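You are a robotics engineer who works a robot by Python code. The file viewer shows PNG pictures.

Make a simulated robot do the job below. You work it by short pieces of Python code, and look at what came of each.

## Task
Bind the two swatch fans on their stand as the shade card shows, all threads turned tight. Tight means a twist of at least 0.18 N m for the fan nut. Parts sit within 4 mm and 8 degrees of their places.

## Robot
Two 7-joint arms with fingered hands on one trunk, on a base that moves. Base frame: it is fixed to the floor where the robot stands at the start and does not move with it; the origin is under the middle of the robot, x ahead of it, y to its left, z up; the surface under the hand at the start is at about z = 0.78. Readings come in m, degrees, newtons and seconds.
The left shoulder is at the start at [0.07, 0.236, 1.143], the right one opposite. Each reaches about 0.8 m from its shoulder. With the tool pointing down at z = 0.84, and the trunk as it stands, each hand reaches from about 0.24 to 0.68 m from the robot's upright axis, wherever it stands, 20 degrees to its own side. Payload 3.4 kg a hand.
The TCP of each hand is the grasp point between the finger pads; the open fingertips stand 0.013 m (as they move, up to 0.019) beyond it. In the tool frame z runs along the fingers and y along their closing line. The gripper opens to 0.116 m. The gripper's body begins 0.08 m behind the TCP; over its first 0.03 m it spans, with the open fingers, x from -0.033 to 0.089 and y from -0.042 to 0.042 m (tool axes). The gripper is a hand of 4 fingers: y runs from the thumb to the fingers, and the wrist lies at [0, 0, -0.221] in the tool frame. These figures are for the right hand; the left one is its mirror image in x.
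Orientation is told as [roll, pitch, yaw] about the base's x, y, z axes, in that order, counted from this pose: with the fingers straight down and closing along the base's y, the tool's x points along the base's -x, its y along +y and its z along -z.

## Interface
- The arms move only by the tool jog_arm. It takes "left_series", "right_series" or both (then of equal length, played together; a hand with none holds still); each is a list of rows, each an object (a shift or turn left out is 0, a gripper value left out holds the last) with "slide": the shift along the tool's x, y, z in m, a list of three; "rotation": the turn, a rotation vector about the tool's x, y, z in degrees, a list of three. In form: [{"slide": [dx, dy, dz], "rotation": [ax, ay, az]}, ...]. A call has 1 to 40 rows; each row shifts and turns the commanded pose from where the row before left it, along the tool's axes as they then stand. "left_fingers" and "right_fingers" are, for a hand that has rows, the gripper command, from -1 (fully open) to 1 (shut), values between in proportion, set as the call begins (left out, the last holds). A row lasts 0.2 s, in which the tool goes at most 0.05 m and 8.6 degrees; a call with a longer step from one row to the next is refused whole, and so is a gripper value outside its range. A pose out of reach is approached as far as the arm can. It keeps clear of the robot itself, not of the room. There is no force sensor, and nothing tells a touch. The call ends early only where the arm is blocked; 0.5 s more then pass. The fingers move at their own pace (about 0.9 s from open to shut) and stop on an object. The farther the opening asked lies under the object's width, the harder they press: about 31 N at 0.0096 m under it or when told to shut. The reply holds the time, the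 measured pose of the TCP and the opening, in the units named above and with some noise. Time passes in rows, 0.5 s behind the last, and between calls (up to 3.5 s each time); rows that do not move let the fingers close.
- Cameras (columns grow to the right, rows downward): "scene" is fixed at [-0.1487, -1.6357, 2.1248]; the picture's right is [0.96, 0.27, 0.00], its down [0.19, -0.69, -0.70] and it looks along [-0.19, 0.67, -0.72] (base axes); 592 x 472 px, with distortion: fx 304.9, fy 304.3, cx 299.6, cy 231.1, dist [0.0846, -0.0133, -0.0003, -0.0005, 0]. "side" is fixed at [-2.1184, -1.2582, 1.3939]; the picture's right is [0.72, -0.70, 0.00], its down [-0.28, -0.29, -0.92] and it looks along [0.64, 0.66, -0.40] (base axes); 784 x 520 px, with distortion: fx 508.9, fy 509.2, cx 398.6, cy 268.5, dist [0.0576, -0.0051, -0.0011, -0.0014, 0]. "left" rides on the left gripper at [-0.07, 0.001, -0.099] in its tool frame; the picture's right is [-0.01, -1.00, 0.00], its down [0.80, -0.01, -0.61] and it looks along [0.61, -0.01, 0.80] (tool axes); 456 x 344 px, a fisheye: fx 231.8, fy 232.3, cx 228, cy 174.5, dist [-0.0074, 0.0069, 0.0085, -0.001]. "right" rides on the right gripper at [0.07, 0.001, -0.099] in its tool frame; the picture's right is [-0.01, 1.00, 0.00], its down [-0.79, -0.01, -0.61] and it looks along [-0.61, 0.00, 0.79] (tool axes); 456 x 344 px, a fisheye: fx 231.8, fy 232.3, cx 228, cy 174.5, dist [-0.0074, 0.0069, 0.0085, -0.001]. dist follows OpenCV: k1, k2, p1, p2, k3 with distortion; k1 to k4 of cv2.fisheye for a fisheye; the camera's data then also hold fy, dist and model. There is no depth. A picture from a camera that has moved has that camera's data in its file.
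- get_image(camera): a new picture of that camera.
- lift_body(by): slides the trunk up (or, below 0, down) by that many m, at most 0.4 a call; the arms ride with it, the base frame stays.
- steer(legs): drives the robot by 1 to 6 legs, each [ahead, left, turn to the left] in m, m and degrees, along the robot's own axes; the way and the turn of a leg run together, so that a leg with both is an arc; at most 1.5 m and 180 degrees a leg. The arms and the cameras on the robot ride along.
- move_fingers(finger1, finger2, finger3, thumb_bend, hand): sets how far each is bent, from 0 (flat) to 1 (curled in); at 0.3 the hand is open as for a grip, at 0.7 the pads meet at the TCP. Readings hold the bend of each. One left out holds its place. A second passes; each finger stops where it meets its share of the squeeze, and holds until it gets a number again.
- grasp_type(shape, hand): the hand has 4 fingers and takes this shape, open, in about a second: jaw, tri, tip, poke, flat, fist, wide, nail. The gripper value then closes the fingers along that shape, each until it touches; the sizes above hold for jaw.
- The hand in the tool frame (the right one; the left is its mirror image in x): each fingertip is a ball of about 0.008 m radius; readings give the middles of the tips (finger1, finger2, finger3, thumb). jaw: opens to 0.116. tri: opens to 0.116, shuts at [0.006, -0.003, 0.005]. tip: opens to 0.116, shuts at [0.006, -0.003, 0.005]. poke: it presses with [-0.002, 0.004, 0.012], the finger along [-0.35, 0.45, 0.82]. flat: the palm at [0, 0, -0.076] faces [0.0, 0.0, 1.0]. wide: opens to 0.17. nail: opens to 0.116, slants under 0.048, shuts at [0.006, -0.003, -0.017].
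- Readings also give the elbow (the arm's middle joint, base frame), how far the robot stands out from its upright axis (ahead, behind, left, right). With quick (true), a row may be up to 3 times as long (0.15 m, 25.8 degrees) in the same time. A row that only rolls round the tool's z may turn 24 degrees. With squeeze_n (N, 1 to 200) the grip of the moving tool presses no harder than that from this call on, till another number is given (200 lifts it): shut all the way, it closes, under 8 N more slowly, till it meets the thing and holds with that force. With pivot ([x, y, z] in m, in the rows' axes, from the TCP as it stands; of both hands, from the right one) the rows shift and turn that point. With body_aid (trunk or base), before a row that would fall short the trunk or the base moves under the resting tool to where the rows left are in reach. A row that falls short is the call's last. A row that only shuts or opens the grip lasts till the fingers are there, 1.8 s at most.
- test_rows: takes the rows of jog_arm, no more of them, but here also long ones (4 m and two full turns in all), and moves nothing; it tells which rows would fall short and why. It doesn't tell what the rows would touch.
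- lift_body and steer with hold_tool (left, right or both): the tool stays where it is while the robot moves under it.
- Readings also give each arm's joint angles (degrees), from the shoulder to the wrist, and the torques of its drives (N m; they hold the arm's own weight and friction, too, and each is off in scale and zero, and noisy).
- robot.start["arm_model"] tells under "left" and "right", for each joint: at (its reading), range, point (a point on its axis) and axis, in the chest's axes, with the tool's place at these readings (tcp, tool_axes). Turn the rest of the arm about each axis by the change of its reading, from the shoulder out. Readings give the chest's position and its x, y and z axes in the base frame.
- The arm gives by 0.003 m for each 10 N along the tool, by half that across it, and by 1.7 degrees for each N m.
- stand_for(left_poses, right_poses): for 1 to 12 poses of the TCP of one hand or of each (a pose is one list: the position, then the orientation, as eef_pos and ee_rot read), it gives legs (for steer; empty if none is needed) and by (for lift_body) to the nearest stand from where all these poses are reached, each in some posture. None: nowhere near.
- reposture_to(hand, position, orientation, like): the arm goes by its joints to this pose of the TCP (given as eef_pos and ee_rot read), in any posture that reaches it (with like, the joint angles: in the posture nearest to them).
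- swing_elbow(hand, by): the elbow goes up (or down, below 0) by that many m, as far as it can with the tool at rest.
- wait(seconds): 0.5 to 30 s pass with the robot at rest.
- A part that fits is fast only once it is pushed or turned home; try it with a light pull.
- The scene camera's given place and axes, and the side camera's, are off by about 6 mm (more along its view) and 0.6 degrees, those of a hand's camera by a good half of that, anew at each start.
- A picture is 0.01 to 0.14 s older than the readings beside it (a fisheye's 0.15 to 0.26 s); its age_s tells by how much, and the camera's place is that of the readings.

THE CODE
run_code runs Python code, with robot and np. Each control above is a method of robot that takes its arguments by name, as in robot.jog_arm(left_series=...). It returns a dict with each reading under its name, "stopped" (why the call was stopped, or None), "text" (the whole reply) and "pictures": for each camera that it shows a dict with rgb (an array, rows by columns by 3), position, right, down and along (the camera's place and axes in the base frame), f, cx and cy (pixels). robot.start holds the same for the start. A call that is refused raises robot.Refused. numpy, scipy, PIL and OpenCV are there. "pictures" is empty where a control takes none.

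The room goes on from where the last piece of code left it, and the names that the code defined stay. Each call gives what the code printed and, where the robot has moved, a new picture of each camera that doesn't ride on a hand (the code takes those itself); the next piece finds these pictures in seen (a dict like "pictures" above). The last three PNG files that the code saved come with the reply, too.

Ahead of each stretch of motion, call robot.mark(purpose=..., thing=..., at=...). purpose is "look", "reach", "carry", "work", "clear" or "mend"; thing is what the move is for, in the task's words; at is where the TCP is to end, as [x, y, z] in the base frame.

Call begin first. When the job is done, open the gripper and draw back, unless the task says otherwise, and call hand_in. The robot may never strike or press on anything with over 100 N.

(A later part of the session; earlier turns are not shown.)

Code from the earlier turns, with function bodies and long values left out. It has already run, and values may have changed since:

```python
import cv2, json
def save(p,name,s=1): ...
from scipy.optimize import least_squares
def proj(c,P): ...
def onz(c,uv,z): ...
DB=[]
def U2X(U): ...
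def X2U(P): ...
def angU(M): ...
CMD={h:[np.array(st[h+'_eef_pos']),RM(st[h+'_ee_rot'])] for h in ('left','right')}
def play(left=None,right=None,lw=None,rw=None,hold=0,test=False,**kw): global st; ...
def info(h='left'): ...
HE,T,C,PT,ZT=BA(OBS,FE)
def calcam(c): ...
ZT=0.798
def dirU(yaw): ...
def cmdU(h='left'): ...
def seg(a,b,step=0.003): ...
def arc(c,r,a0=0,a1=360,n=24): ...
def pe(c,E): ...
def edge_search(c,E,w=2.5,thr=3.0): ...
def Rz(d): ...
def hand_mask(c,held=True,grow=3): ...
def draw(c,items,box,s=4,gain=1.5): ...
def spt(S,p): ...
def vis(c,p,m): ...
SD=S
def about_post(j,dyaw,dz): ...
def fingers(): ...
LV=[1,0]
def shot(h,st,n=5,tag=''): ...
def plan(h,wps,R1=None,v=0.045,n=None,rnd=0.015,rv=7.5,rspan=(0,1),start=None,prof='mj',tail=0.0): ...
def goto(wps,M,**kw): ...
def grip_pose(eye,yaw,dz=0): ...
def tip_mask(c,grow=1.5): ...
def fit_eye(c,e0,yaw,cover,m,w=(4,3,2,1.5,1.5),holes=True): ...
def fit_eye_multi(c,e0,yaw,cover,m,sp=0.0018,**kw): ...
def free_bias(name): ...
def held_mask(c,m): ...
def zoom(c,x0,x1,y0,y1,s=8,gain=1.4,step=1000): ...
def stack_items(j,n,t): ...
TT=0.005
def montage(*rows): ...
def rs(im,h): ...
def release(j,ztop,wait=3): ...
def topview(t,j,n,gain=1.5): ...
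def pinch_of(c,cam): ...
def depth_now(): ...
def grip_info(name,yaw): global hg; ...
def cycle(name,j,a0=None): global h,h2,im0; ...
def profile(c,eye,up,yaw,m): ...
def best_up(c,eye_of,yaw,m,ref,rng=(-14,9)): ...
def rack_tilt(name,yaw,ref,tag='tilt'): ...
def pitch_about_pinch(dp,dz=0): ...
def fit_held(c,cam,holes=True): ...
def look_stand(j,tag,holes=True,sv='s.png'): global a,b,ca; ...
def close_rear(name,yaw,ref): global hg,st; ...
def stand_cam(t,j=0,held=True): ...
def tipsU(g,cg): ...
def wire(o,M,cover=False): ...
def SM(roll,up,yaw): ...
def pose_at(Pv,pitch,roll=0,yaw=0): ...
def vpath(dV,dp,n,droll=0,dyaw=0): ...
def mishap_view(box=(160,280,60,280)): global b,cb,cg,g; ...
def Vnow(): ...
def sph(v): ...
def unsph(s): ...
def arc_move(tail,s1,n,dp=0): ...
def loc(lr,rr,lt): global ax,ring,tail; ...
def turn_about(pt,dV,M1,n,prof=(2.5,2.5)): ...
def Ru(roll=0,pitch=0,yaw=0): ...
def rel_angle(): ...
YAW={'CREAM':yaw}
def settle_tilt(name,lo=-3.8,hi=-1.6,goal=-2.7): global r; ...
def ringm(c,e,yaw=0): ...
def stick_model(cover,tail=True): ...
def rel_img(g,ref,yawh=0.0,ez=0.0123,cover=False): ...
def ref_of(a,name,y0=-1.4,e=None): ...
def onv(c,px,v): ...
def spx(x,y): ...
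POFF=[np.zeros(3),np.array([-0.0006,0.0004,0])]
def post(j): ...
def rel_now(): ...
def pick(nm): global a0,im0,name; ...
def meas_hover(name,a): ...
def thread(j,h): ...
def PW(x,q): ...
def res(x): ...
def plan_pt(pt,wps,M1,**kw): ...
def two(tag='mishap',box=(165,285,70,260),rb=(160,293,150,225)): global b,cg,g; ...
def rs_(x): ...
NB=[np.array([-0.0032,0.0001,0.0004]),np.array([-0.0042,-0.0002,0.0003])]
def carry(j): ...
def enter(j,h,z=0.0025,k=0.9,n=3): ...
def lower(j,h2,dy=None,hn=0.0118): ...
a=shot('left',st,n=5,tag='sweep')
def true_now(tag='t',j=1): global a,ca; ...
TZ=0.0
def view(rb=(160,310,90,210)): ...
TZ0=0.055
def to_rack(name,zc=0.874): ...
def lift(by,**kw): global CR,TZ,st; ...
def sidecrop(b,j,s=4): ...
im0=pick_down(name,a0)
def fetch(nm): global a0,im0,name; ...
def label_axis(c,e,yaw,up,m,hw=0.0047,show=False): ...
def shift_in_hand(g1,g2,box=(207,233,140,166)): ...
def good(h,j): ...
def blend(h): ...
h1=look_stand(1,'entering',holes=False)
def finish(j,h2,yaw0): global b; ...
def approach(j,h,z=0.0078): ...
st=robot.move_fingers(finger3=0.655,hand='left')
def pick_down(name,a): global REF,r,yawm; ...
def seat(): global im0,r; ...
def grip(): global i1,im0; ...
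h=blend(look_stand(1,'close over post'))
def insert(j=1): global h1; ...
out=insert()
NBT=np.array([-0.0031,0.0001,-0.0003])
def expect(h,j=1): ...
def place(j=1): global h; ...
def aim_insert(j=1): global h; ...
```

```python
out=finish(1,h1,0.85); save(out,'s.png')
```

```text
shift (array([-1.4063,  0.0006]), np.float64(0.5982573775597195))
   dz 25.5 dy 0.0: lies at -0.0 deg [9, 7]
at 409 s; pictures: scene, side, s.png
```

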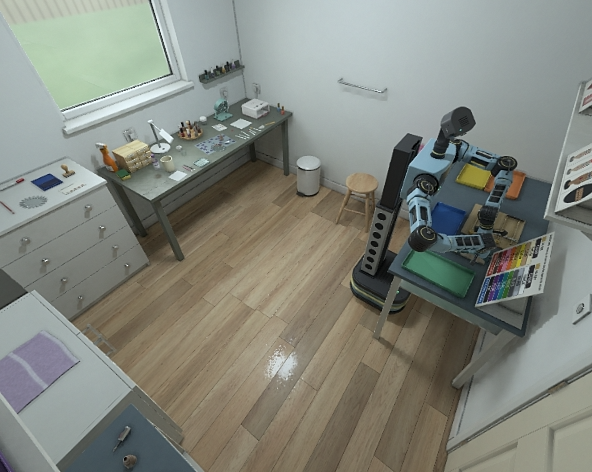

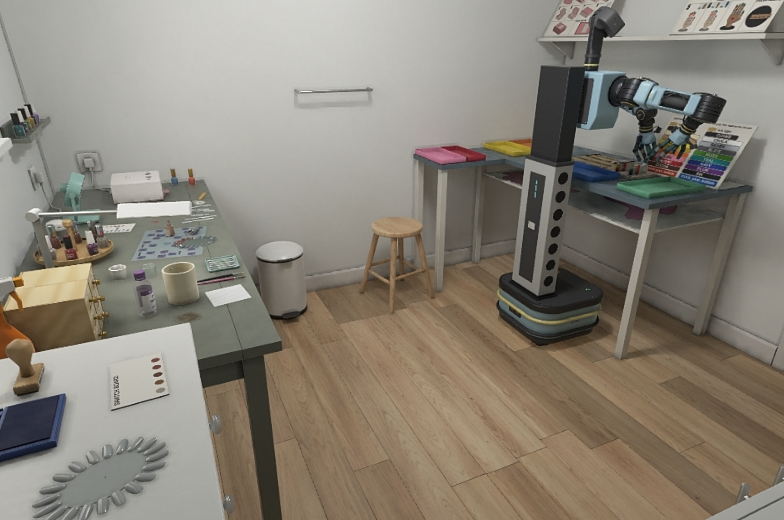

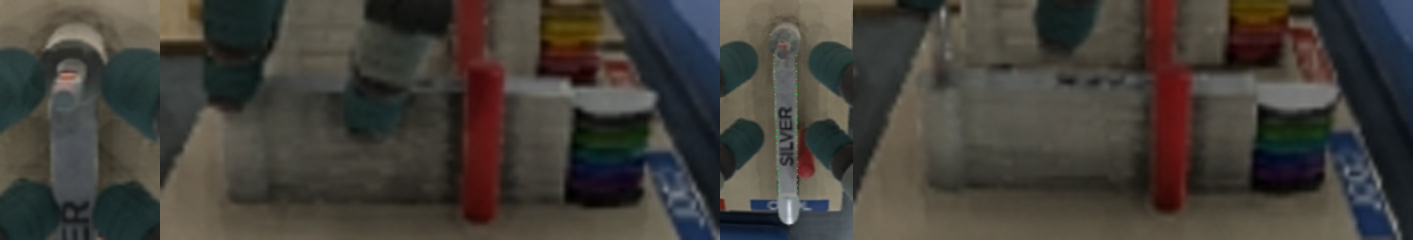

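```python
PITCH=-10.4
def insert(j=1):
    global h1
    a1=a; lift(-(h['eye'][2]-post(j)[2]-0.003)); h1=look_stand(j,'entering',holes=False); sh,q=shift_in_hand(a1,a); print('   shift',sh.round(2),round(q,2))
    assert abs(h1['Et'][0]-h['Et'][0])<0.001 and np.linalg.norm((h1['eye']-post(j))[:2])<0.0013 and h1['eye'][2]-post(j)[2]<0.003 and h1['up']<4 and h1['sc']>10,'entry'
    return finish(j,h1,(h['yaw']+h1['yaw'])/2)
fetch('CHALK'); out=place(); save(np.hstack([rs(im0,240),out]),'s.png')
```

```text
CHALK eye off mm [ 1.  -1.8] yaw -2.6 fit 0.22 sc 29 corr [ -1.7  -2.1 -12.4]
tilt -3.4 (ncc 0.97) d 36.4 depth 2.0 yaw -2.5 (hand -2.5, pitch -10.4) fit 0.32 sc 24 zerr 0.7 [-16.9  -0.3  11.8] [[13.0, 5.3], [13.0, 5.8], [-14.8, 4.6], [-13.5, 5.3]]
   rel 14.0 (0.97)
tilt -2.4 (ncc 0.97) d 36.7 depth 1.5 yaw -2.5 (hand -2.5, pitch -10.1) fit 0.23 sc 27 zerr 1.0 [-17.2  -0.3  11.9] [[13.0, 5.3], [11.6, 5.8], [-12.4, 5.5], [-13.5, 5.3]]
   rel 12.7 (0.96)
 cam 0.23 n 78 | depth 1.0 up 0.0 (0.68) yaw 1.7 med 0.29 sc 23 | eye-post [ 0.4 -0.7 15.7] true-cmd [-2.6  0.3 -1.6] [[13.0, 5.3], [9.9, 3.8], [-14.3, 7.3], [-13.5, 5.3]]
 cam 0.28 n 78 | depth 1.0 up 0.4 (0.64) yaw 0.5 med 0.30 sc 24 | eye-post [ 0.6 -0.2 10.8] true-cmd [-2.4  0.  -0.1] [[13.0, 5.3], [9.9, 3.8], [-14.3, 7.3], [-13.5, 5.3]]
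   now [ 0.7 -0.2 10.8] expected after settling [0.4 0.1]
 cam 0.23 n 80 | depth -5.1 up 9.0 (0.42) yaw 0.5 med 0.19 sc 10 | eye-post [ 0.5 -0.3  2.7] true-cmd [-2.1 -0.7 -0.3] [[13.0, 5.3], [6.8, 4.0], [-10.5, 5.6], [-13.5, 5.3]]
   shift [-0.97 -3.64] 0.36
Traceback (most recent call last):
  File "code172", line 7, in <module>
    fetch('CHALK'); out=place(); save(np.hstack([rs(im0,240),out]),'s.png')
                        ~~~~~^^
  File "code170", line 6, in place
    carry(j); h=blend(look_stand(j,'over post')); h=blend(approach(j,h,z=0.0098)); return aim_insert(j)
                                                                                          ~~~~~~~~~~^^^
  File "code170", line 11, in aim_insert
    if np.linalg.norm(x[:2])<0.0007 and np.linalg.norm(now[:2])<0.0012: return insert(j)
                                                                               ~~~~~~^^^
  File "code172", line 5, in insert
    assert abs(h1['Et'][0]-h['Et'][0])<0.001 and np.linalg.norm((h1['eye']-post(j))[:2])<0.0013 and h1['eye'][2]-post(j)[2]<0.003 and h1['up']<4 and h1['sc']>10,'entry'
           ^^^^^^^^^^^^^^^^^^^^^^^^^^^^^^^^^^^^^^^^^^^^^^^^^^^^^^^^^^^^^^^^^^^^^^^^^^^^^^^^^^^^^^^^^^^^^^^^^^^^^^^^^^^^^^^^^^^^^^^^^^^^^^^^^^^^^^^^^^^^^^^^^^^^^
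AssertionError: entry
at 420 s; pictures: scene, side, s.png
```

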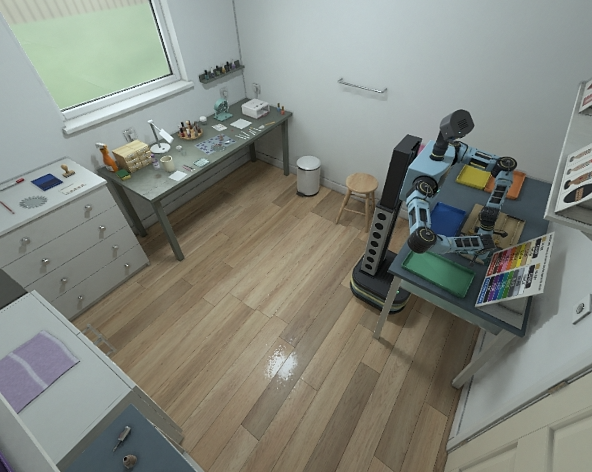

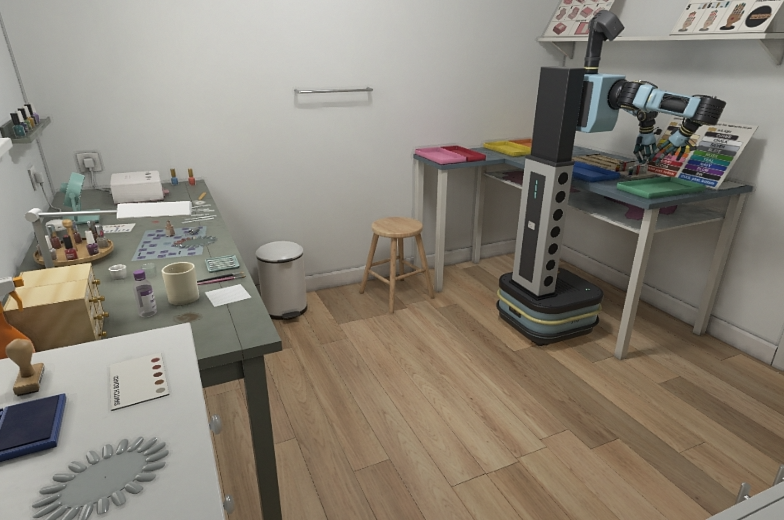

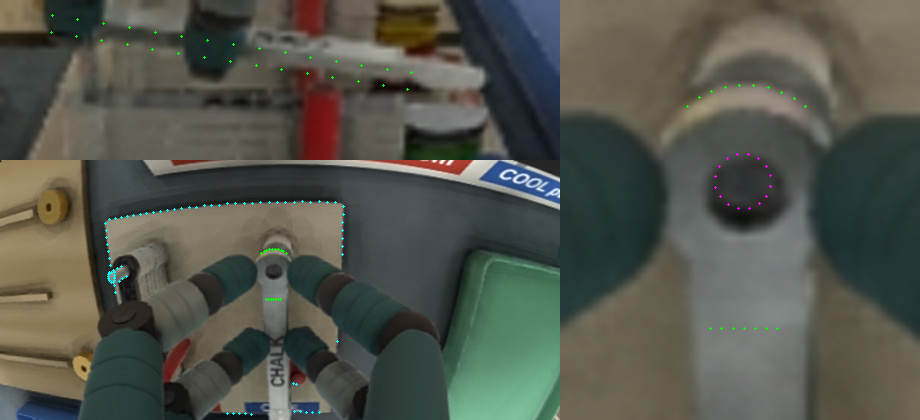

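```python
robot.mark(purpose='mend',thing='CHALK swatch',at=list(map(float,CMD['left'][0]-[0,0,0.02])))
lift(-0.009); true_now(); b=shot('right',st,n=3,tag='obs'); print(fingers())
save(np.hstack([rs(zoom(a,170,270,85,285,3,1.5),360),sidecrop(b,1,6)]),'s.png')
```

```text
t 421.4 front-post [1.4 1.1 0.3] true-cmd [-1.9  0.2 -1.2] chest [0.1041, -0.0999, 1.1762]
[[13.0, 5.3], [5.8, 4.6], [-10.5, 5.6], [-13.5, 5.3]]
at 421 s; pictures: scene, side, s.png
```

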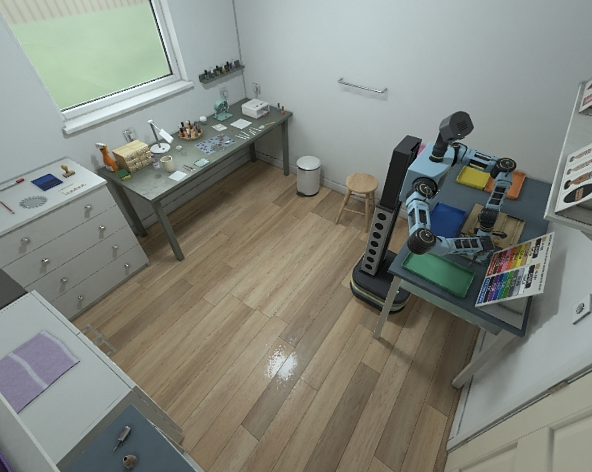

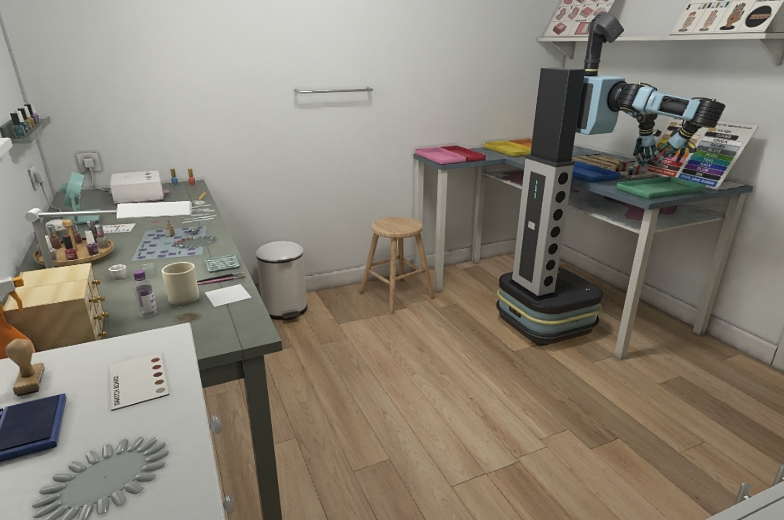

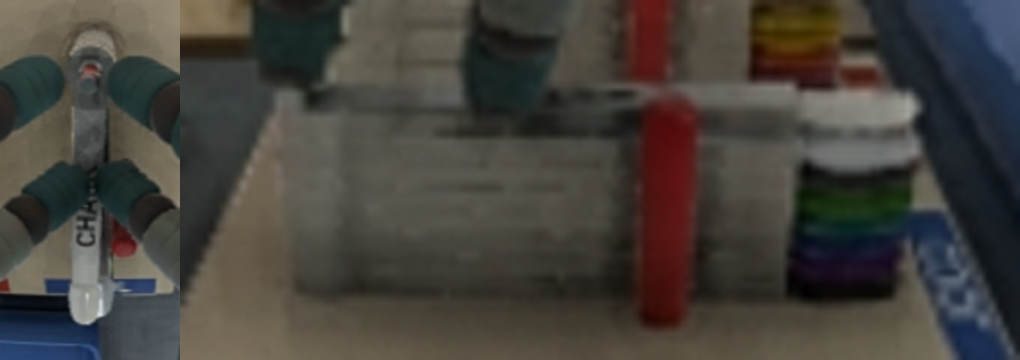

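```python
LV[1]=8; t=shot('left',st,n=5,tag='after'); y,im=topview(t,1,8); print(y); c=stand_cam(t,1)
it=[(proj(c,U2X(np.array([spt(SD,[0,-SD['sp'],TT*8])+Rz(SD['yaw']+yy)@np.array([s,o,0]) for s in np.arange(-0.09,-0.005,0.004) for o in (-0.0055,0.0055)]))),col) for yy,col in ((0,(0,255,0)),(y,(255,0,255)))]
save(draw(t,it,(185,255,90,290),4,1.5),'s.png'); print(tipsU(t,c).round(4),angU(CMD['left'][1]))
```

```text
-3.500000000000009
[[ 0.5808 -0.0973  0.8512]
 [ 0.5439 -0.1039  0.8436]
 [ 0.5445 -0.1202  0.8427]
 [ 0.5812 -0.1238  0.8511]] [  0.1069 -12.6976  -0.7261]
at 421 s; pictures: s.png
```

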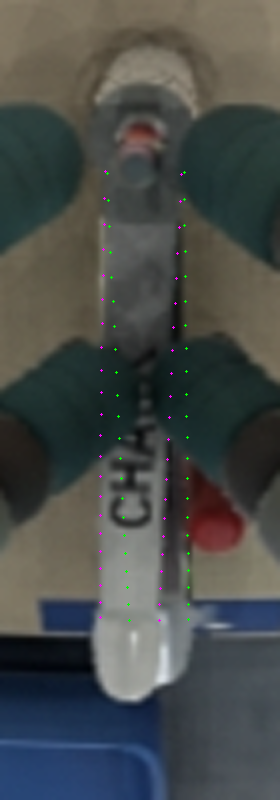

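```python
robot.mark(purpose='mend',thing='CHALK swatch',at=list(map(float,CMD['left'][0]-[0,0,0.0095])))
st=robot.move_fingers(finger2=0.635,finger3=0.635,hand='left'); lift(-0.0092)
st=robot.move_fingers(finger2=0.679,hand='left'); print(fingers())
t=shot('left',st,n=3,tag='sq'); y,im1=topview(t,1,8); print(y)
robot.mark(purpose='clear',thing='CHALK swatch',at=list(map(float,CMD['left'][0]+[0,0,TZ0-TZ])))
lift(TZ0-TZ); t=shot('left',st,n=3,tag='after'); b=shot('right',st,n=3,tag='obs'); y,im=topview(t,1,8); print(y)
save(np.hstack([rs(im1,360),rs(im,360),sidecrop(b,1,6)]),'s.png')
```

```text
[[13.0, 5.3], [11.7, 4.5], [-17.9, 4.8], [-13.5, 5.3]]
-2.5000000000000124
-1.500000000000016
at 425 s; pictures: scene, side, s.png
```

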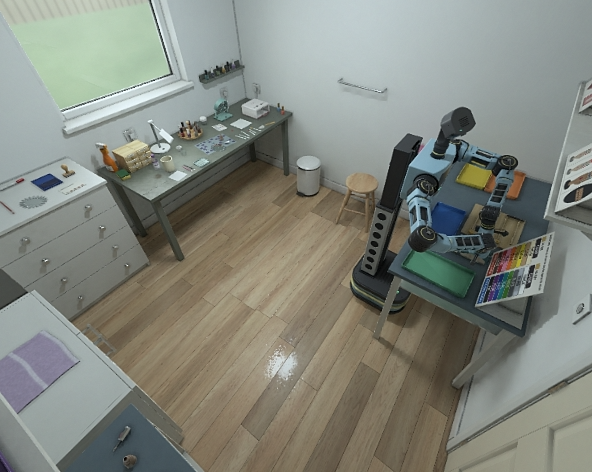

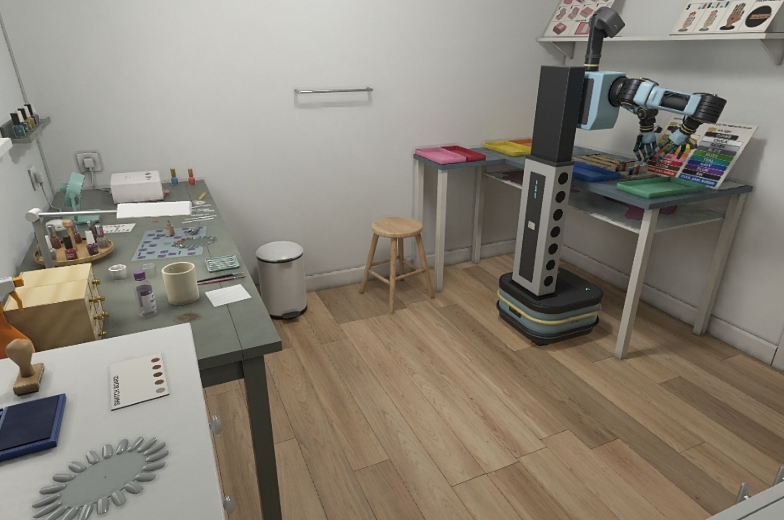

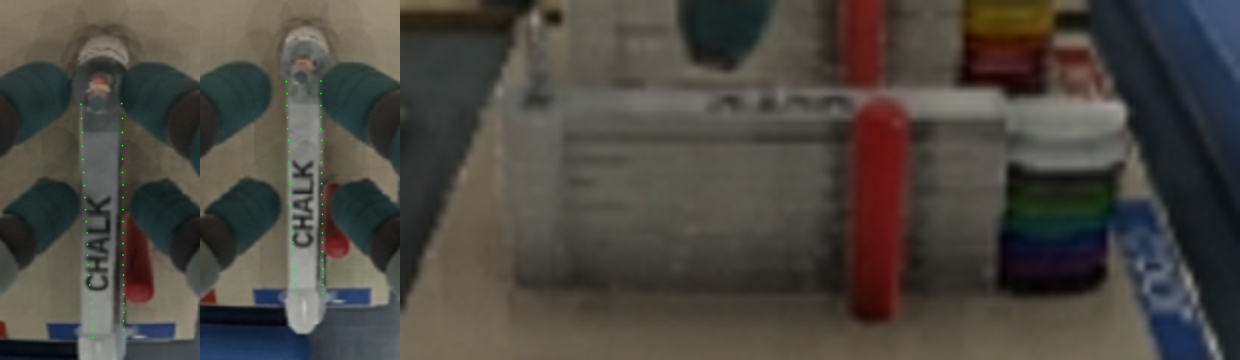

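```python
g=[x for x in DB if x['tag']=='grip MOSS'][-1]; c=calcam(g)
tl=X2U(onz(c,np.array([150+81/2.75,95+426/2.75]),ZT)); md=X2U(onz(c,np.array([150+38/2.75,95+245/2.75]),ZT)); yaw=np.degrees(np.arctan2(*(md-tl)[1::-1])); e=tl+0.0884*dirU(yaw); print(tl,md,yaw,e,PT['COVER1'])
PT['COVER1']=np.r_[(e[0]+0.7132)/2,e[1],ZT]; YAW['COVER1']=float(np.clip(yaw,-4,5)); PITCH=-10.5
name='COVER1'; a0=to_rack(name); save(meas_hover(name,a0),'s.png')
```

```text
[0.6261 0.3287 0.798 ] [0.6807 0.3278 0.798 ] -0.951797203786708 [0.7145 0.3272 0.798 ] [0.7125 0.3264 0.798 ]
COVER1 eye off mm [-1.1 -1.9] yaw -1.7 fit 0.32 sc 18
at 430 s; pictures: scene, side, s.png
```

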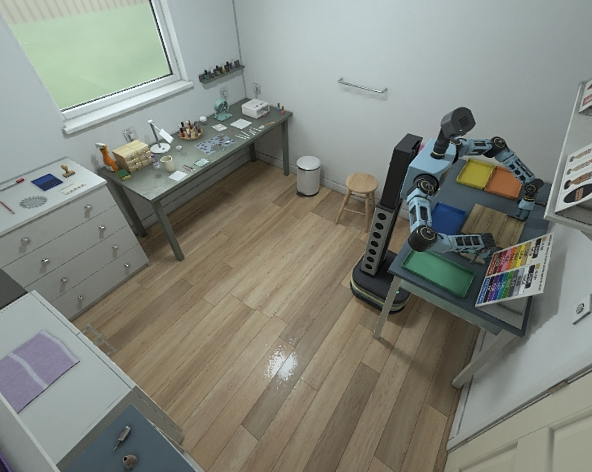

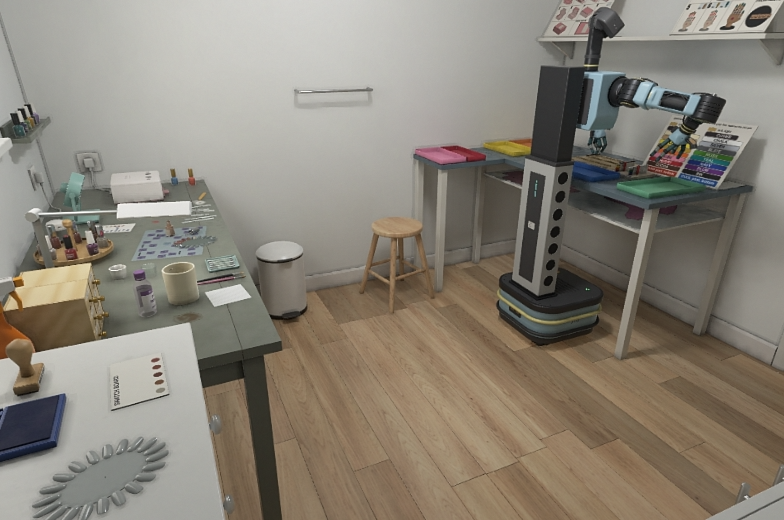

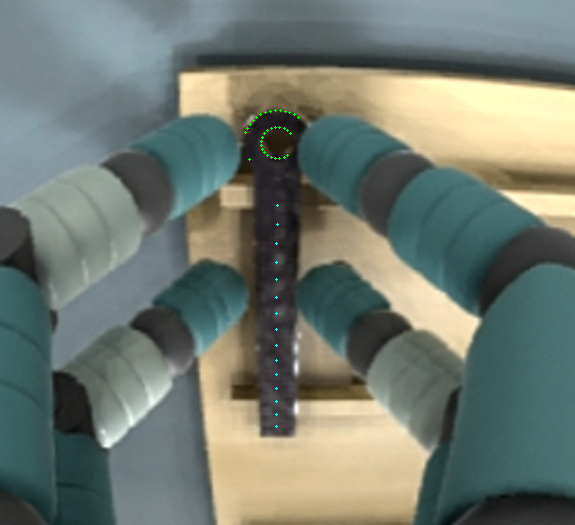

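```python
FORCE=True; im0=pick_down(name,a0); FORCE=False; seat()
```

```text
COVER1 eye off mm [-1.1 -1.9] yaw -1.7 fit 0.32 sc 18 corr [ -2.6  -1.3 -13.3]
tilt -3.8 (ncc 0.51) d 36.8 depth 1.4 yaw -1.7 (hand -1.6, pitch -10.4) fit 0.22 sc 27 zerr 1.6 [-17.   -0.2  12.1] [[13.0, 5.3], [13.0, 4.8], [-14.1, 3.4], [-13.5, 5.3]]
   rel 14.4 (0.51)
tilt -2.8 (ncc 0.52) d 37.0 depth 1.8 yaw -1.9 (hand -1.6, pitch -10.4) fit 0.22 sc 28 zerr 2.2 [-17.4  -0.2  12.5] [[13.0, 5.3], [12.3, 6.3], [-12.3, 6.1], [-13.5, 5.3]]
   rel 13.2 (0.52)
at 432 s; pictures: scene, side, s.png
```

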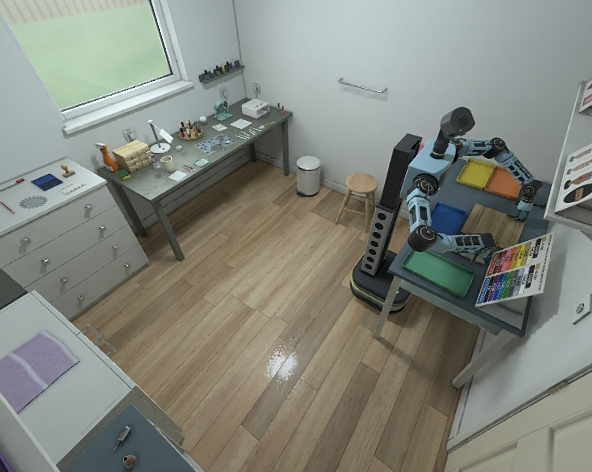

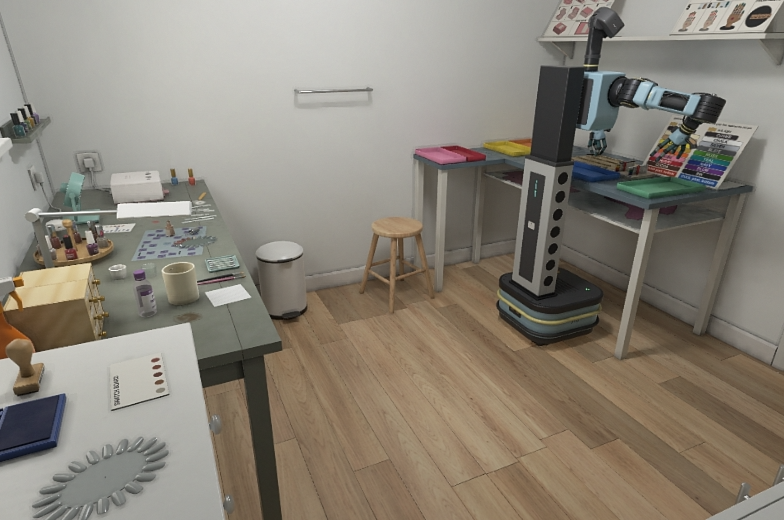

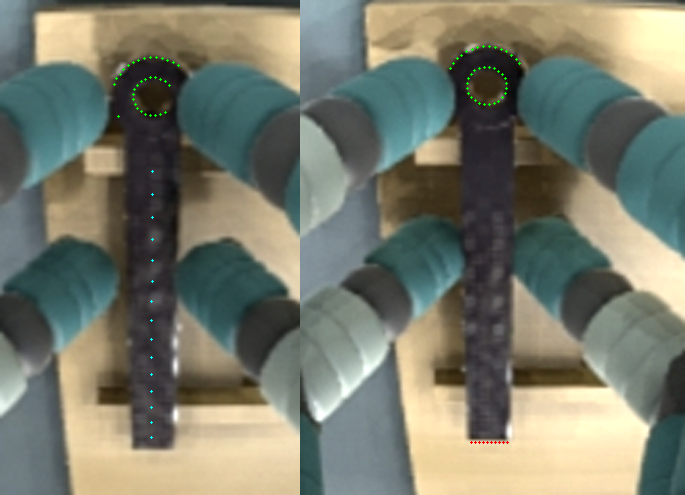

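```python
POFF[1]=np.array([-0.0009,0.0004,0]); NBT[0]=-0.0028; NB[1]=NBT.copy()
carry(1); h=blend(look_stand(1,'over post')); h=blend(approach(1,h,z=0.0098)); x=expect(h)
```

```text
cam 0.18 n 77 | depth 0.1 up 3.6 (0.17) yaw 2.0 med 0.21 sc 28 | eye-post [ 0.9 -0.7 16.4] true-cmd [-2.5 -1.6 -0.9] [[13.0, 5.3], [12.3, 6.3], [-11.9, 8.2], [-13.5, 5.3]]
 cam 0.26 n 76 | depth 6.7 up -6.6 (0.16) yaw 1.4 med 0.24 sc 26 | eye-post [ 0.9 -0.6  9.9] true-cmd [-2.1 -0.4 -0.5] [[13.0, 5.3], [12.3, 6.3], [-11.9, 8.2], [-13.5, 5.3]]
   now [ 0.6 -0.6  9.8] expected after settling [ 0.2 -0.1]
at 439 s; pictures: scene, side, s.png
```

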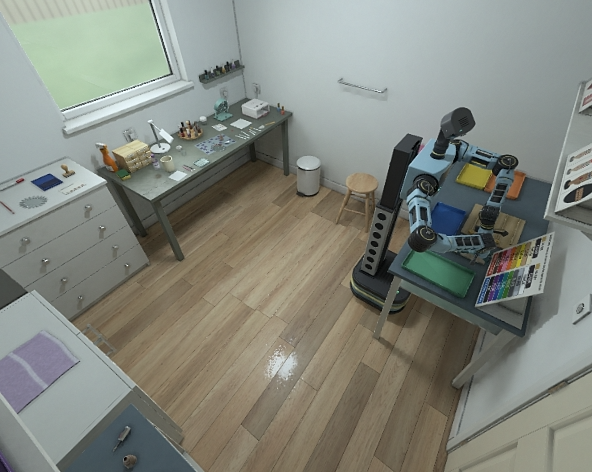

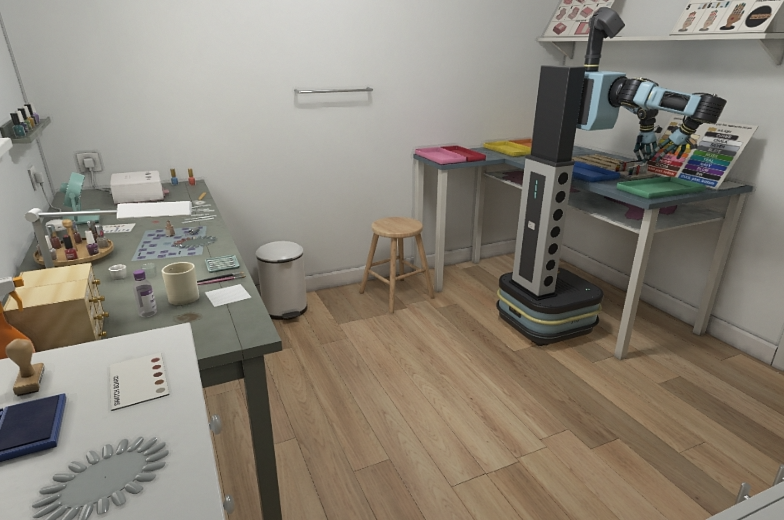

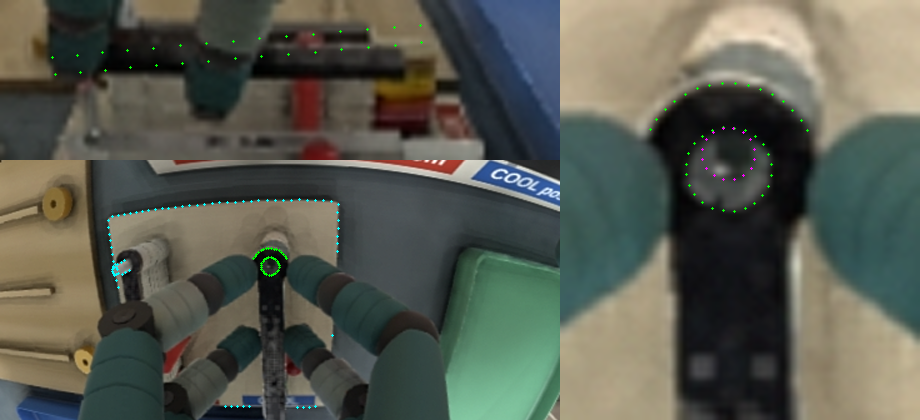

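```python
a1=a; lift(-(h['eye'][2]-post(1)[2]-0.003)); h1=look_stand(1,'entering',holes=False); print((h1['Et']-h['Et'])*1e3)
```

```text
cam 0.20 n 79 | depth 1.7 up 1.2 (0.29) yaw -0.1 med 0.09 sc 15 | eye-post [ 0.6 -0.9  2.4] true-cmd [-2.3 -0.5 -1.2] [[13.0, 5.3], [12.3, 6.3], [-9.8, 8.4], [-13.5, 5.3]]
[-0.2387 -0.2288 -0.0149]
at 440 s; pictures: scene, side, s.png
```

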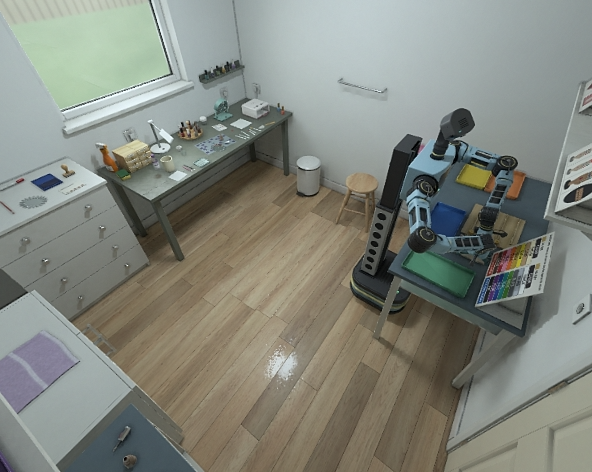

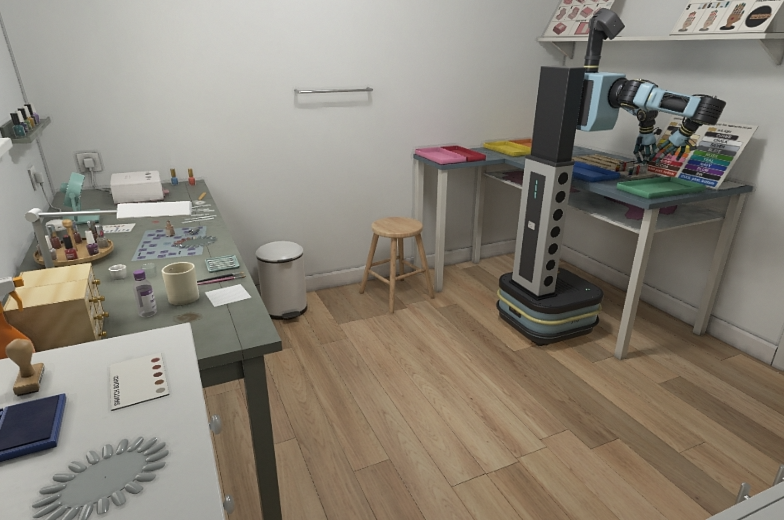

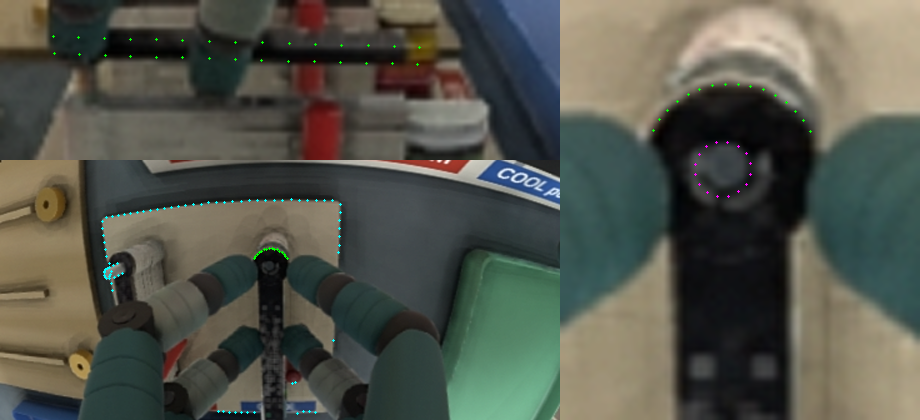

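```python
lift(-0.0085); pc,Mc=about_post(1,-1.0,-0.0068); c0=cmdU()
play(plan('left',[np.r_[pc[:2]+[0,0.0004],c0[2]-0.001],pc+[0,0.0004,0]],Mc,n=4,rspan=(0,0.3),rnd=0.001,prof='ss'))
g=shot('left',st,n=3,tag='bottom'); b=shot('right',st,n=3,tag='obs'); i1=sidecrop(b,1)
robot.mark(purpose='clear',thing='COVER swatch',at=list(map(float,CMD['left'][0]+[0,0,TZ0-TZ+0.02])))
play([],lw=0.018,hold=0); lift(TZ0-TZ+0.02); LV[1]=9
b=shot('right',st,n=3,tag='obs'); t=shot('left',st,n=5,tag='after'); y,im=topview(t,1,9,2.2); print(y,TZ); info()
save(np.hstack([rs(zoom(g,185,255,95,200,3,2.2),240),i1,rs(im,240),sidecrop(b,1)]),'s.png'); save(rs(t['rgb'],688),'l.png')
```

```text
0.499999999999977 0.075
t 444.4 left U [ 0.5616 -0.1116  0.8803] ang [  0.3 -12.7  -1.6] err mm [-0.1 -0.3 -2.5] w 0.0181 bend [0.64, 0.64, 0.64, 0.64]
at 444 s; pictures: scene, side, s.png, l.png
```

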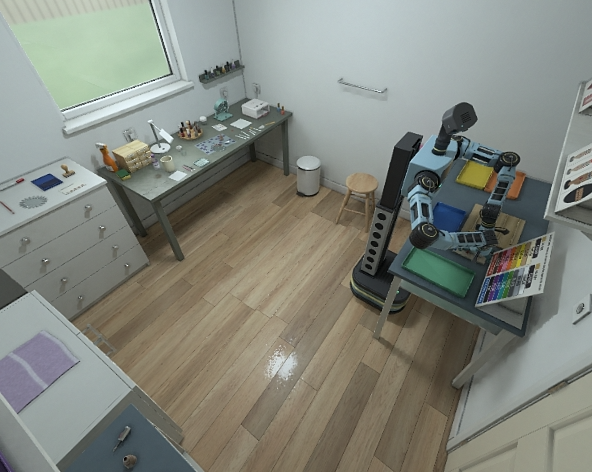

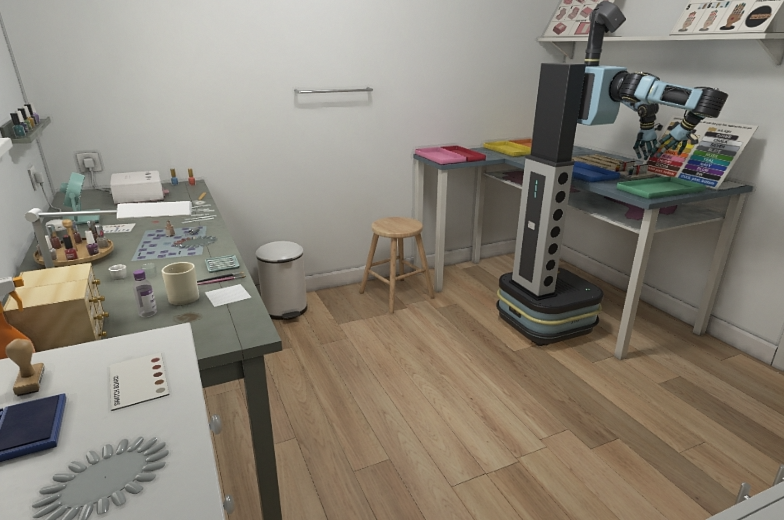

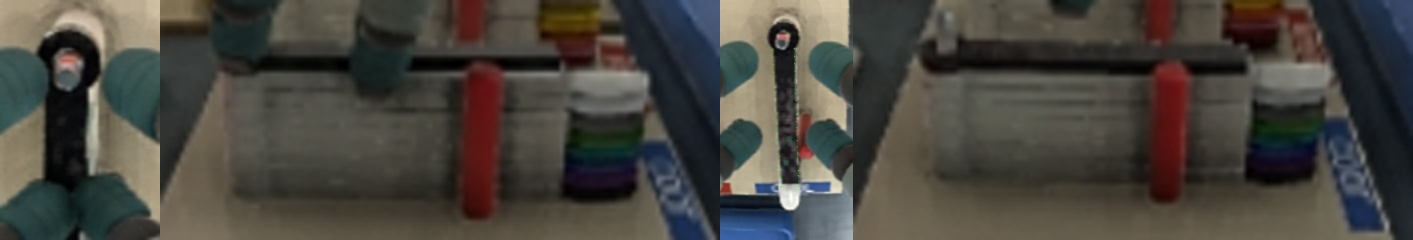

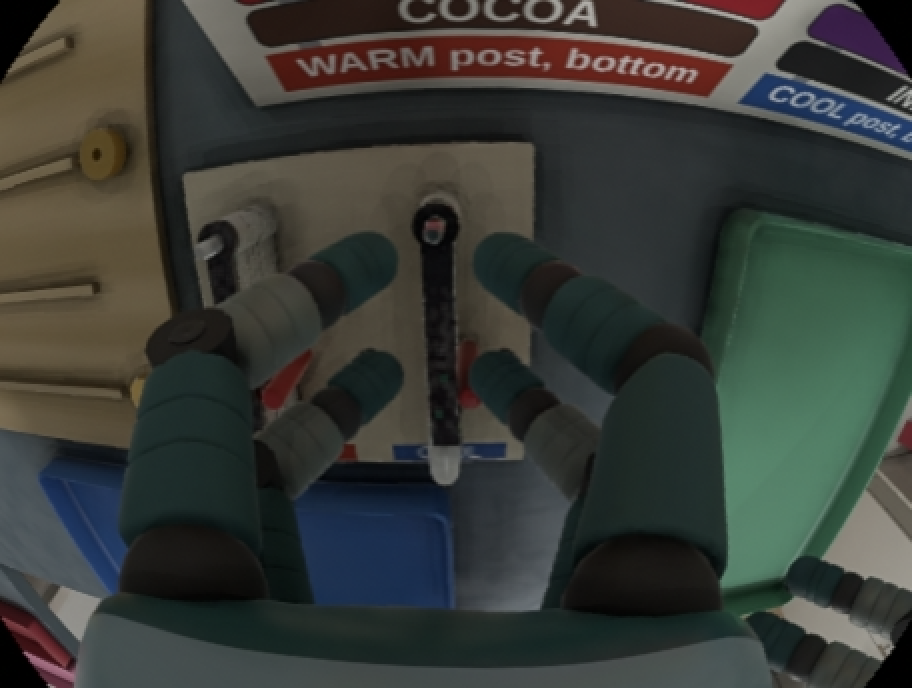

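```python
NUT={'A':np.array([0.560,0.057,0.799]),'B':np.array([0.488,0.058,0.799])}
L_=[]
for g_ in DB:
    if g_['hand']!='left': continue
    c=calcam(g_)
    for k,p_ in NUT.items():
        q=proj(c,U2X(p_)); d=np.linalg.norm(U2X(p_)-c['position'])
        if 25<q[0]<430 and 25<q[1]<290 and np.hypot(q[0]-228,q[1]-174)<215:
            m=hand_mask(c); x,y=int(q[0]),int(q[1])
            if m[y-14:y+14,x-14:x+14].mean()<0.15: L_.append((d,k,g_['id'],g_['tag'],x,y))
L_.sort(); print(len(L_)); D={g_['id']:g_ for g_ in DB}
sel=[x for x in L_ if x[1]=='A']; selB=[x for x in L_ if x[1]=='B']
pickd=sel[:60:8]+selB[:24:6]; print(pickd)
tiles=[zoom(D[i],x-28,x+28,y-28,y+28,5,1.7) for d,k,i,tg,x,y in pickd if x>=28 and y>=28 and x<=428]
while len(tiles)%4: tiles.append(tiles[0]*0)
save(np.vstack([np.hstack(tiles[i:i+4]) for i in range(0,len(tiles),4)]),'s.png')
```

```text
110
[(np.float64(0.13706655947777574), 'A', 21, 'released', 46, 88), (np.float64(0.15585301304301716), 'A', 144, 'tilt CREAM', 390, 134), (np.float64(0.16461304268971483), 'A', 140, 'hover CREAM', 381, 131), (np.float64(0.1894262136267651), 'A', 137, 'mishap', 330, 109), (np.float64(0.22037101501800752), 'A', 244, 'down', 28, 190), (np.float64(0.24274016591375377), 'A', 185, 'threaded', 40, 143), (np.float64(0.24666516657526744), 'A', 318, 'entering', 48, 143), (np.float64(0.24974952676309223), 'A', 286, 'after', 47, 136), (np.float64(0.18381284421341545), 'B', 25, 'grip CHERRY', 396, 173), (np.float64(0.22672972349247272), 'B', 45, 'hover ROSE', 400, 228), (np.float64(0.4384149727912816), 'B', 4, 'tip', 245, 178)]
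at 444 s; pictures: s.png
```

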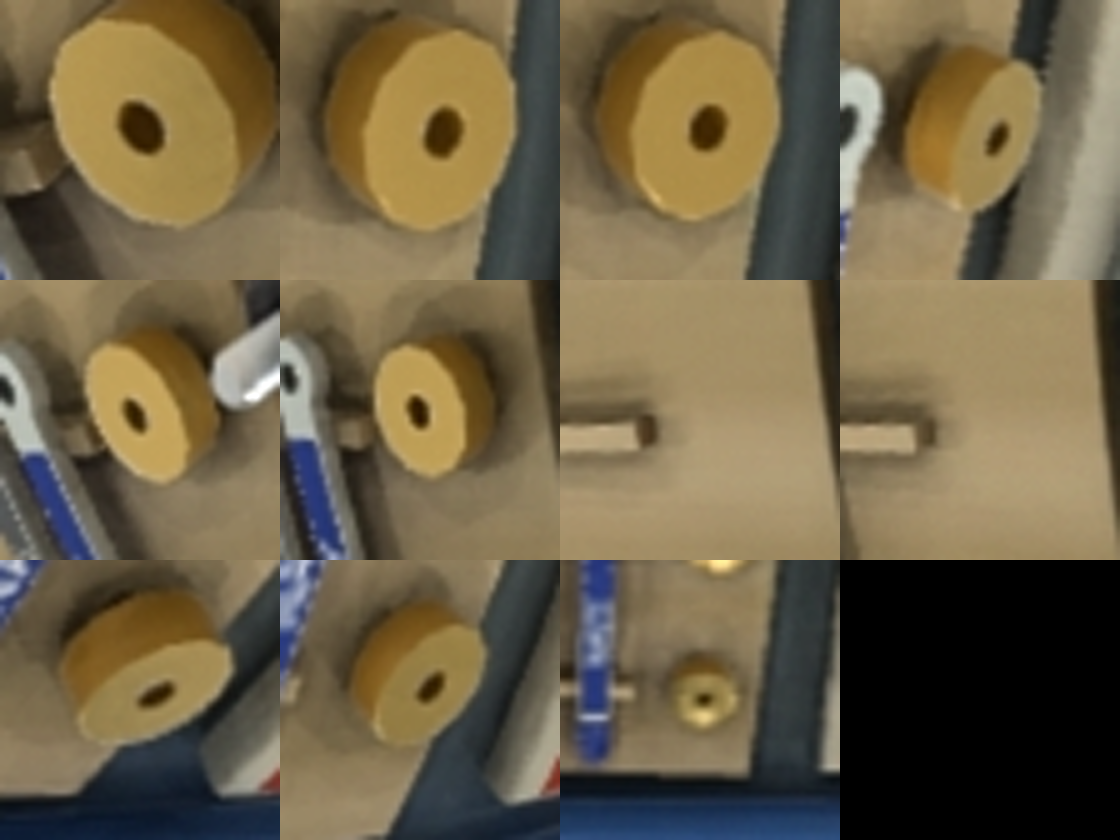

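```python
ids=[g_['id'] for g_ in DB if g_['hand']=='left' and 240<=g_['id']<=275]; print([(i,D[i]['tag']) for i in ids])
def otile(g_,lab):
    c=calcam(g_); uu,vv=np.meshgrid(np.arange(0.63,0.45,-0.0008),np.arange(0.13,0.02,-0.0008),indexing='ij'); P=np.stack([uu,vv,np.full_like(uu,0.799)],-1)
    uv=proj(c,U2X(P)).astype(np.float32); im=np.clip(cv2.remap(g_['rgb'],uv[...,0],uv[...,1],cv2.INTER_LINEAR)*1.5,0,255).astype(np.uint8); cv2.putText(im,lab,(2,12),0,0.4,(255,255,0),1); return im
sel=[i for i in ids if D[i]['tag'] in ('down','sweep','t','after','hover NAVY','tilt NAVY','grip NAVY','over post')][-9:]+[DB[-1]['id'] if DB[-1]['hand']=='left' else DB[-2]['id']]
save(np.hstack([otile(D[i],str(i)+D[i]['tag'][:10]) for i in sel]),'s.png')
```

```text
[(240, 'entering'), (242, 'down'), (244, 'down'), (246, 'sweep'), (248, 't'), (249, 't'), (251, 't'), (253, 't'), (255, 't'), (257, 't'), (259, 'after'), (260, 'hover NAVY'), (261, 'tilt NAVY'), (262, 'grip NAVY'), (263, 'over post'), (265, 'close over post'), (267, 'entering'), (269, 'threaded'), (273, 'after'), (274, 'hover TEAL'), (275, 'tilt TEAL')]
at 444 s; pictures: s.png
```

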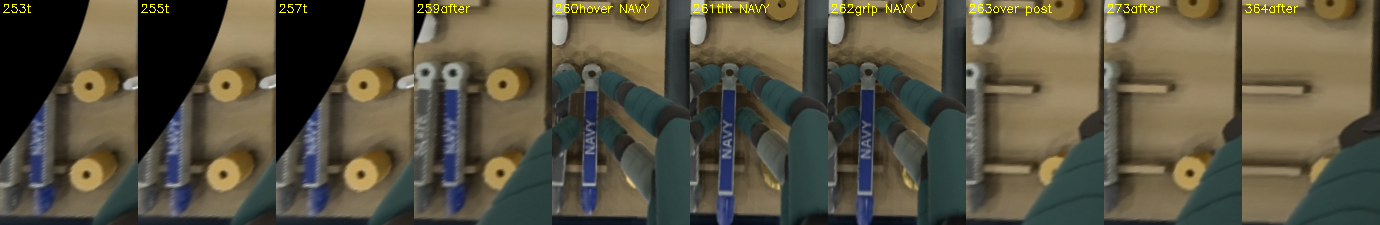

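```python
def nut_edges(x,cam,n=12):
    "x: u,v,ztop,R,phase,rh,h"
    u,v,z,R_,ph,rh,hh=x; an=np.radians(ph+360/n*np.arange(n+1)); V=np.c_[u+R_*np.cos(an),v+R_*np.sin(an),np.full(n+1,z)]; o=X2U(cam['position']); E=[arc([u,v,z],rh,n=16)]
    for i in range(n):
        E.append(seg(V[i],V[i+1],0.0016)); nrm=(V[i]+V[i+1])/2-[u,v,z]
        if nrm@(o-V[i])>0.004*R_*4: E.append(seg(V[i]-[0,0,hh],V[i+1]-[0,0,hh],0.0016))
    return E
def fit_nut(views,x0,free,w=(3,2,1.5,1.2)):
    x=np.array(x0,float); cams=[calcam(g_) for g_ in views]; nv=len(views); sh=np.zeros(2*nv)
    for wi in w:
        obs=[]
        for k,c in enumerate(cams):
            def mod(x,s,c=c): xx=x.copy(); xx[:2]+=s; return xx
            Es=nut_edges(mod(x,sh[2*k:2*k+2]),c); E=np.vstack(Es); q,n_,g=edge_search(c,E,w=wi,thr=1.5); g&=vis(c,pe(c,E)[0],hand_mask(c)); obs.append((c,q,n_,g,mod(x,sh[2*k:2*k+2]),E))
        def model(xn,c,xo,E):
            # move the sampled points with the parameters
            P=E[:,:3]-xo[:3]; hole=np.arange(len(P))<16; low=P[:,2]<-1e-4; Q=P.copy()
            Q[hole,:2]*=xn[5]/xo[5]; Q[~hole]=(P[~hole]*[xn[3]/xo[3],xn[3]/xo[3],1])@Rz(xn[4]-xo[4]).T; Q[low,2]=-xn[6]
            return Q+xn[:3]
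        def res(y):
            xn=x.copy(); xn[free]=y[:len(free)]; s=y[len(free):]; out=[s/0.0012]
            for k,(c,q,n_,g,xo,E) in enumerate(obs):
                xx=xn.copy(); xx[:2]+=s[2*k:2*k+2]; out.append((((proj(c,U2X(model(xx,c,xo,E)))-q)*n_).sum(1)/0.3)[g])
            return np.concatenate(out)
        sc_=np.array([.001,.001,.001,.001,5,.001,.001])[free]
        so=least_squares(res,np.r_[x[free],sh],loss='cauchy',f_scale=wi,x_scale=np.r_[sc_,[.001]*2*nv]); x[free]=so.x[:len(free)]; sh=so.x[len(free):]
    rr=so.fun[2*nv:]*0.3; ims=[]
    for k,c in enumerate(cams):
        xx=x.copy(); xx[:2]+=sh[2*k:2*k+2]; q=proj(c,U2X(xx[:3])).astype(int); q=np.clip(q,32,[424,312])
        ims.append(draw(views[k],[(proj(c,U2X(np.vstack(nut_edges(xx,c))[:,:3])),(0,255,0))],(q[0]-32,q[0]+32,q[1]-32,q[1]+32),5,1.6))
    return x,np.median(abs(rr)),np.exp(-(rr/0.5)**2).sum(),sh,ims
V_=[D[21],D[144],D[140],D[137]]
best=max((fit_nut(V_,[0.5605,0.0565,0.799,0.013,ph,0.0028,0.011],[0,1,2,3,4,5,6],w=(5,3,2,1.5,1.2)) for ph in (0,10,20)),key=lambda r:r[2])
print(best[0].round(4),best[1:3],(best[3]*1e3).round(1)); save(np.hstack(best[4]),'s.png')
```

```text
[ 0.562   0.0556  0.8     0.013  -1.5634  0.0031  0.0091] (np.float64(0.11855292175192644), np.float64(288.0409782128962)) [ 0.2 -0.2 -0.1 -0.4  0.8  2.2 -1.  -0.1]
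at 444 s; pictures: s.png
```

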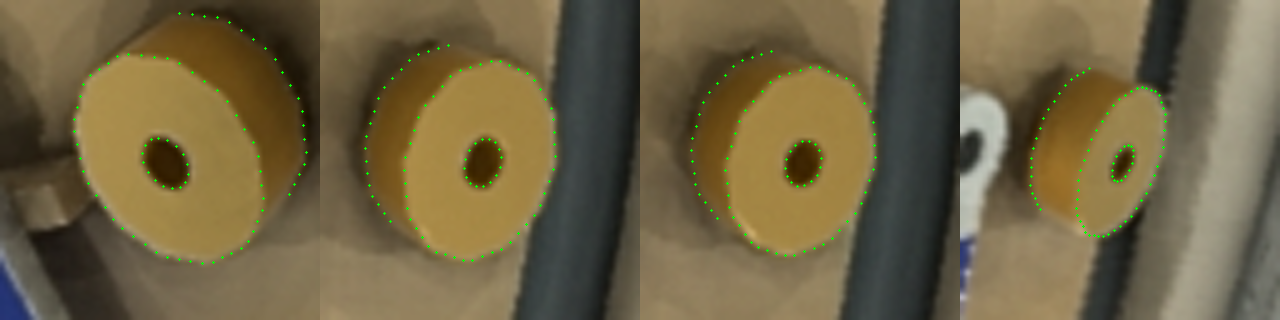

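```python
Tq=[]; Jq=[]
for i in range(30):
    r_=robot.get_image(camera='right'); 
    if i==0: print([k for k in r_.keys()])
    if 'left_joint torques' in r_: Tq.append(r_['left_joint torques']); Jq.append(r_['left_joint angles'])
if Tq: print(np.mean(Tq,0).round(3),np.std(Tq,0).round(3),np.mean(Jq,0).round(2),np.std(Jq,0).round(2))
VA=[D[i] for i in (260,261,262)]+[g_ for g_ in DB if g_['tag'] in ('hover SLATE','tilt SLATE')]
for g_ in VA+[t]:
    print(g_['id'],g_['tag'],proj(calcam(g_),U2X([0.628,0.058,0.8])).round(),proj(calcam(g_),U2X([0.488,0.058,0.8])).round())
c=stand_cam(t,1,held=False); print('card corner',X2U(onz(c,np.array([129,52.5]),0.773)),'nut',X2U(onz(c,np.array([48,77.5]),0.8)))
print(robot.start['arm_model']['left'])
```

```text
['stopped', 'text', 'taken', 'pictures']
260 hover NAVY [296.  19.] [279. 234.]
261 tilt NAVY [300.  17.] [281. 247.]
262 grip NAVY [298.  18.] [280. 246.]
303 hover SLATE [345.  30.] [314. 235.]
304 tilt SLATE [359.  34.] [315. 248.]
364 after [49. 77.] [ 77. 201.]
card corner [ 0.6337 -0.0258  0.773 ] nut [0.6246 0.0562 0.8   ]
{'at': [93.19, 25.28, -71.34, 67.63, -95.18, 109.51, -48.08], 'range': [[-66.0, 170.0], [-23.0, 147.0], [-147.0, 147.0], [2.0, 144.0], [-164.0, 164.0], [-115.0, 115.0], [-172.0, 172.0]], 'point': [[0.0665, 0.1696, 0.0002], [0.0665, 0.2365, 0.0002], [0.1405, 0.2716, 0.0046], [0.3244, 0.3288, 0.0246], [0.4121, 0.2883, 0.055], [0.5564, 0.1583, 0.1247], [0.5567, 0.1583, 0.0697]], 'axis': [[0.0, -1.0, 0.0004], [-0.0588, 0.0004, 0.9983], [-0.9027, -0.427, -0.053], [0.1921, -0.2896, -0.9377], [-0.6996, 0.6296, -0.3378], [0.6681, 0.7441, 0.0033], [-0.0052, 0.0002, 1.0]], 'slides': [False, False, False, False, False, False, False], 'tcp': [0.5576, 0.1583, -0.0967], 'tool_axes': [[-1.0, -0.0001, -0.0052], [-0.0001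, 1.0, -0.0002], [0.0052, -0.0002, -1.0]]}
at 444 s; pictures: none, as the robot has not moved
```

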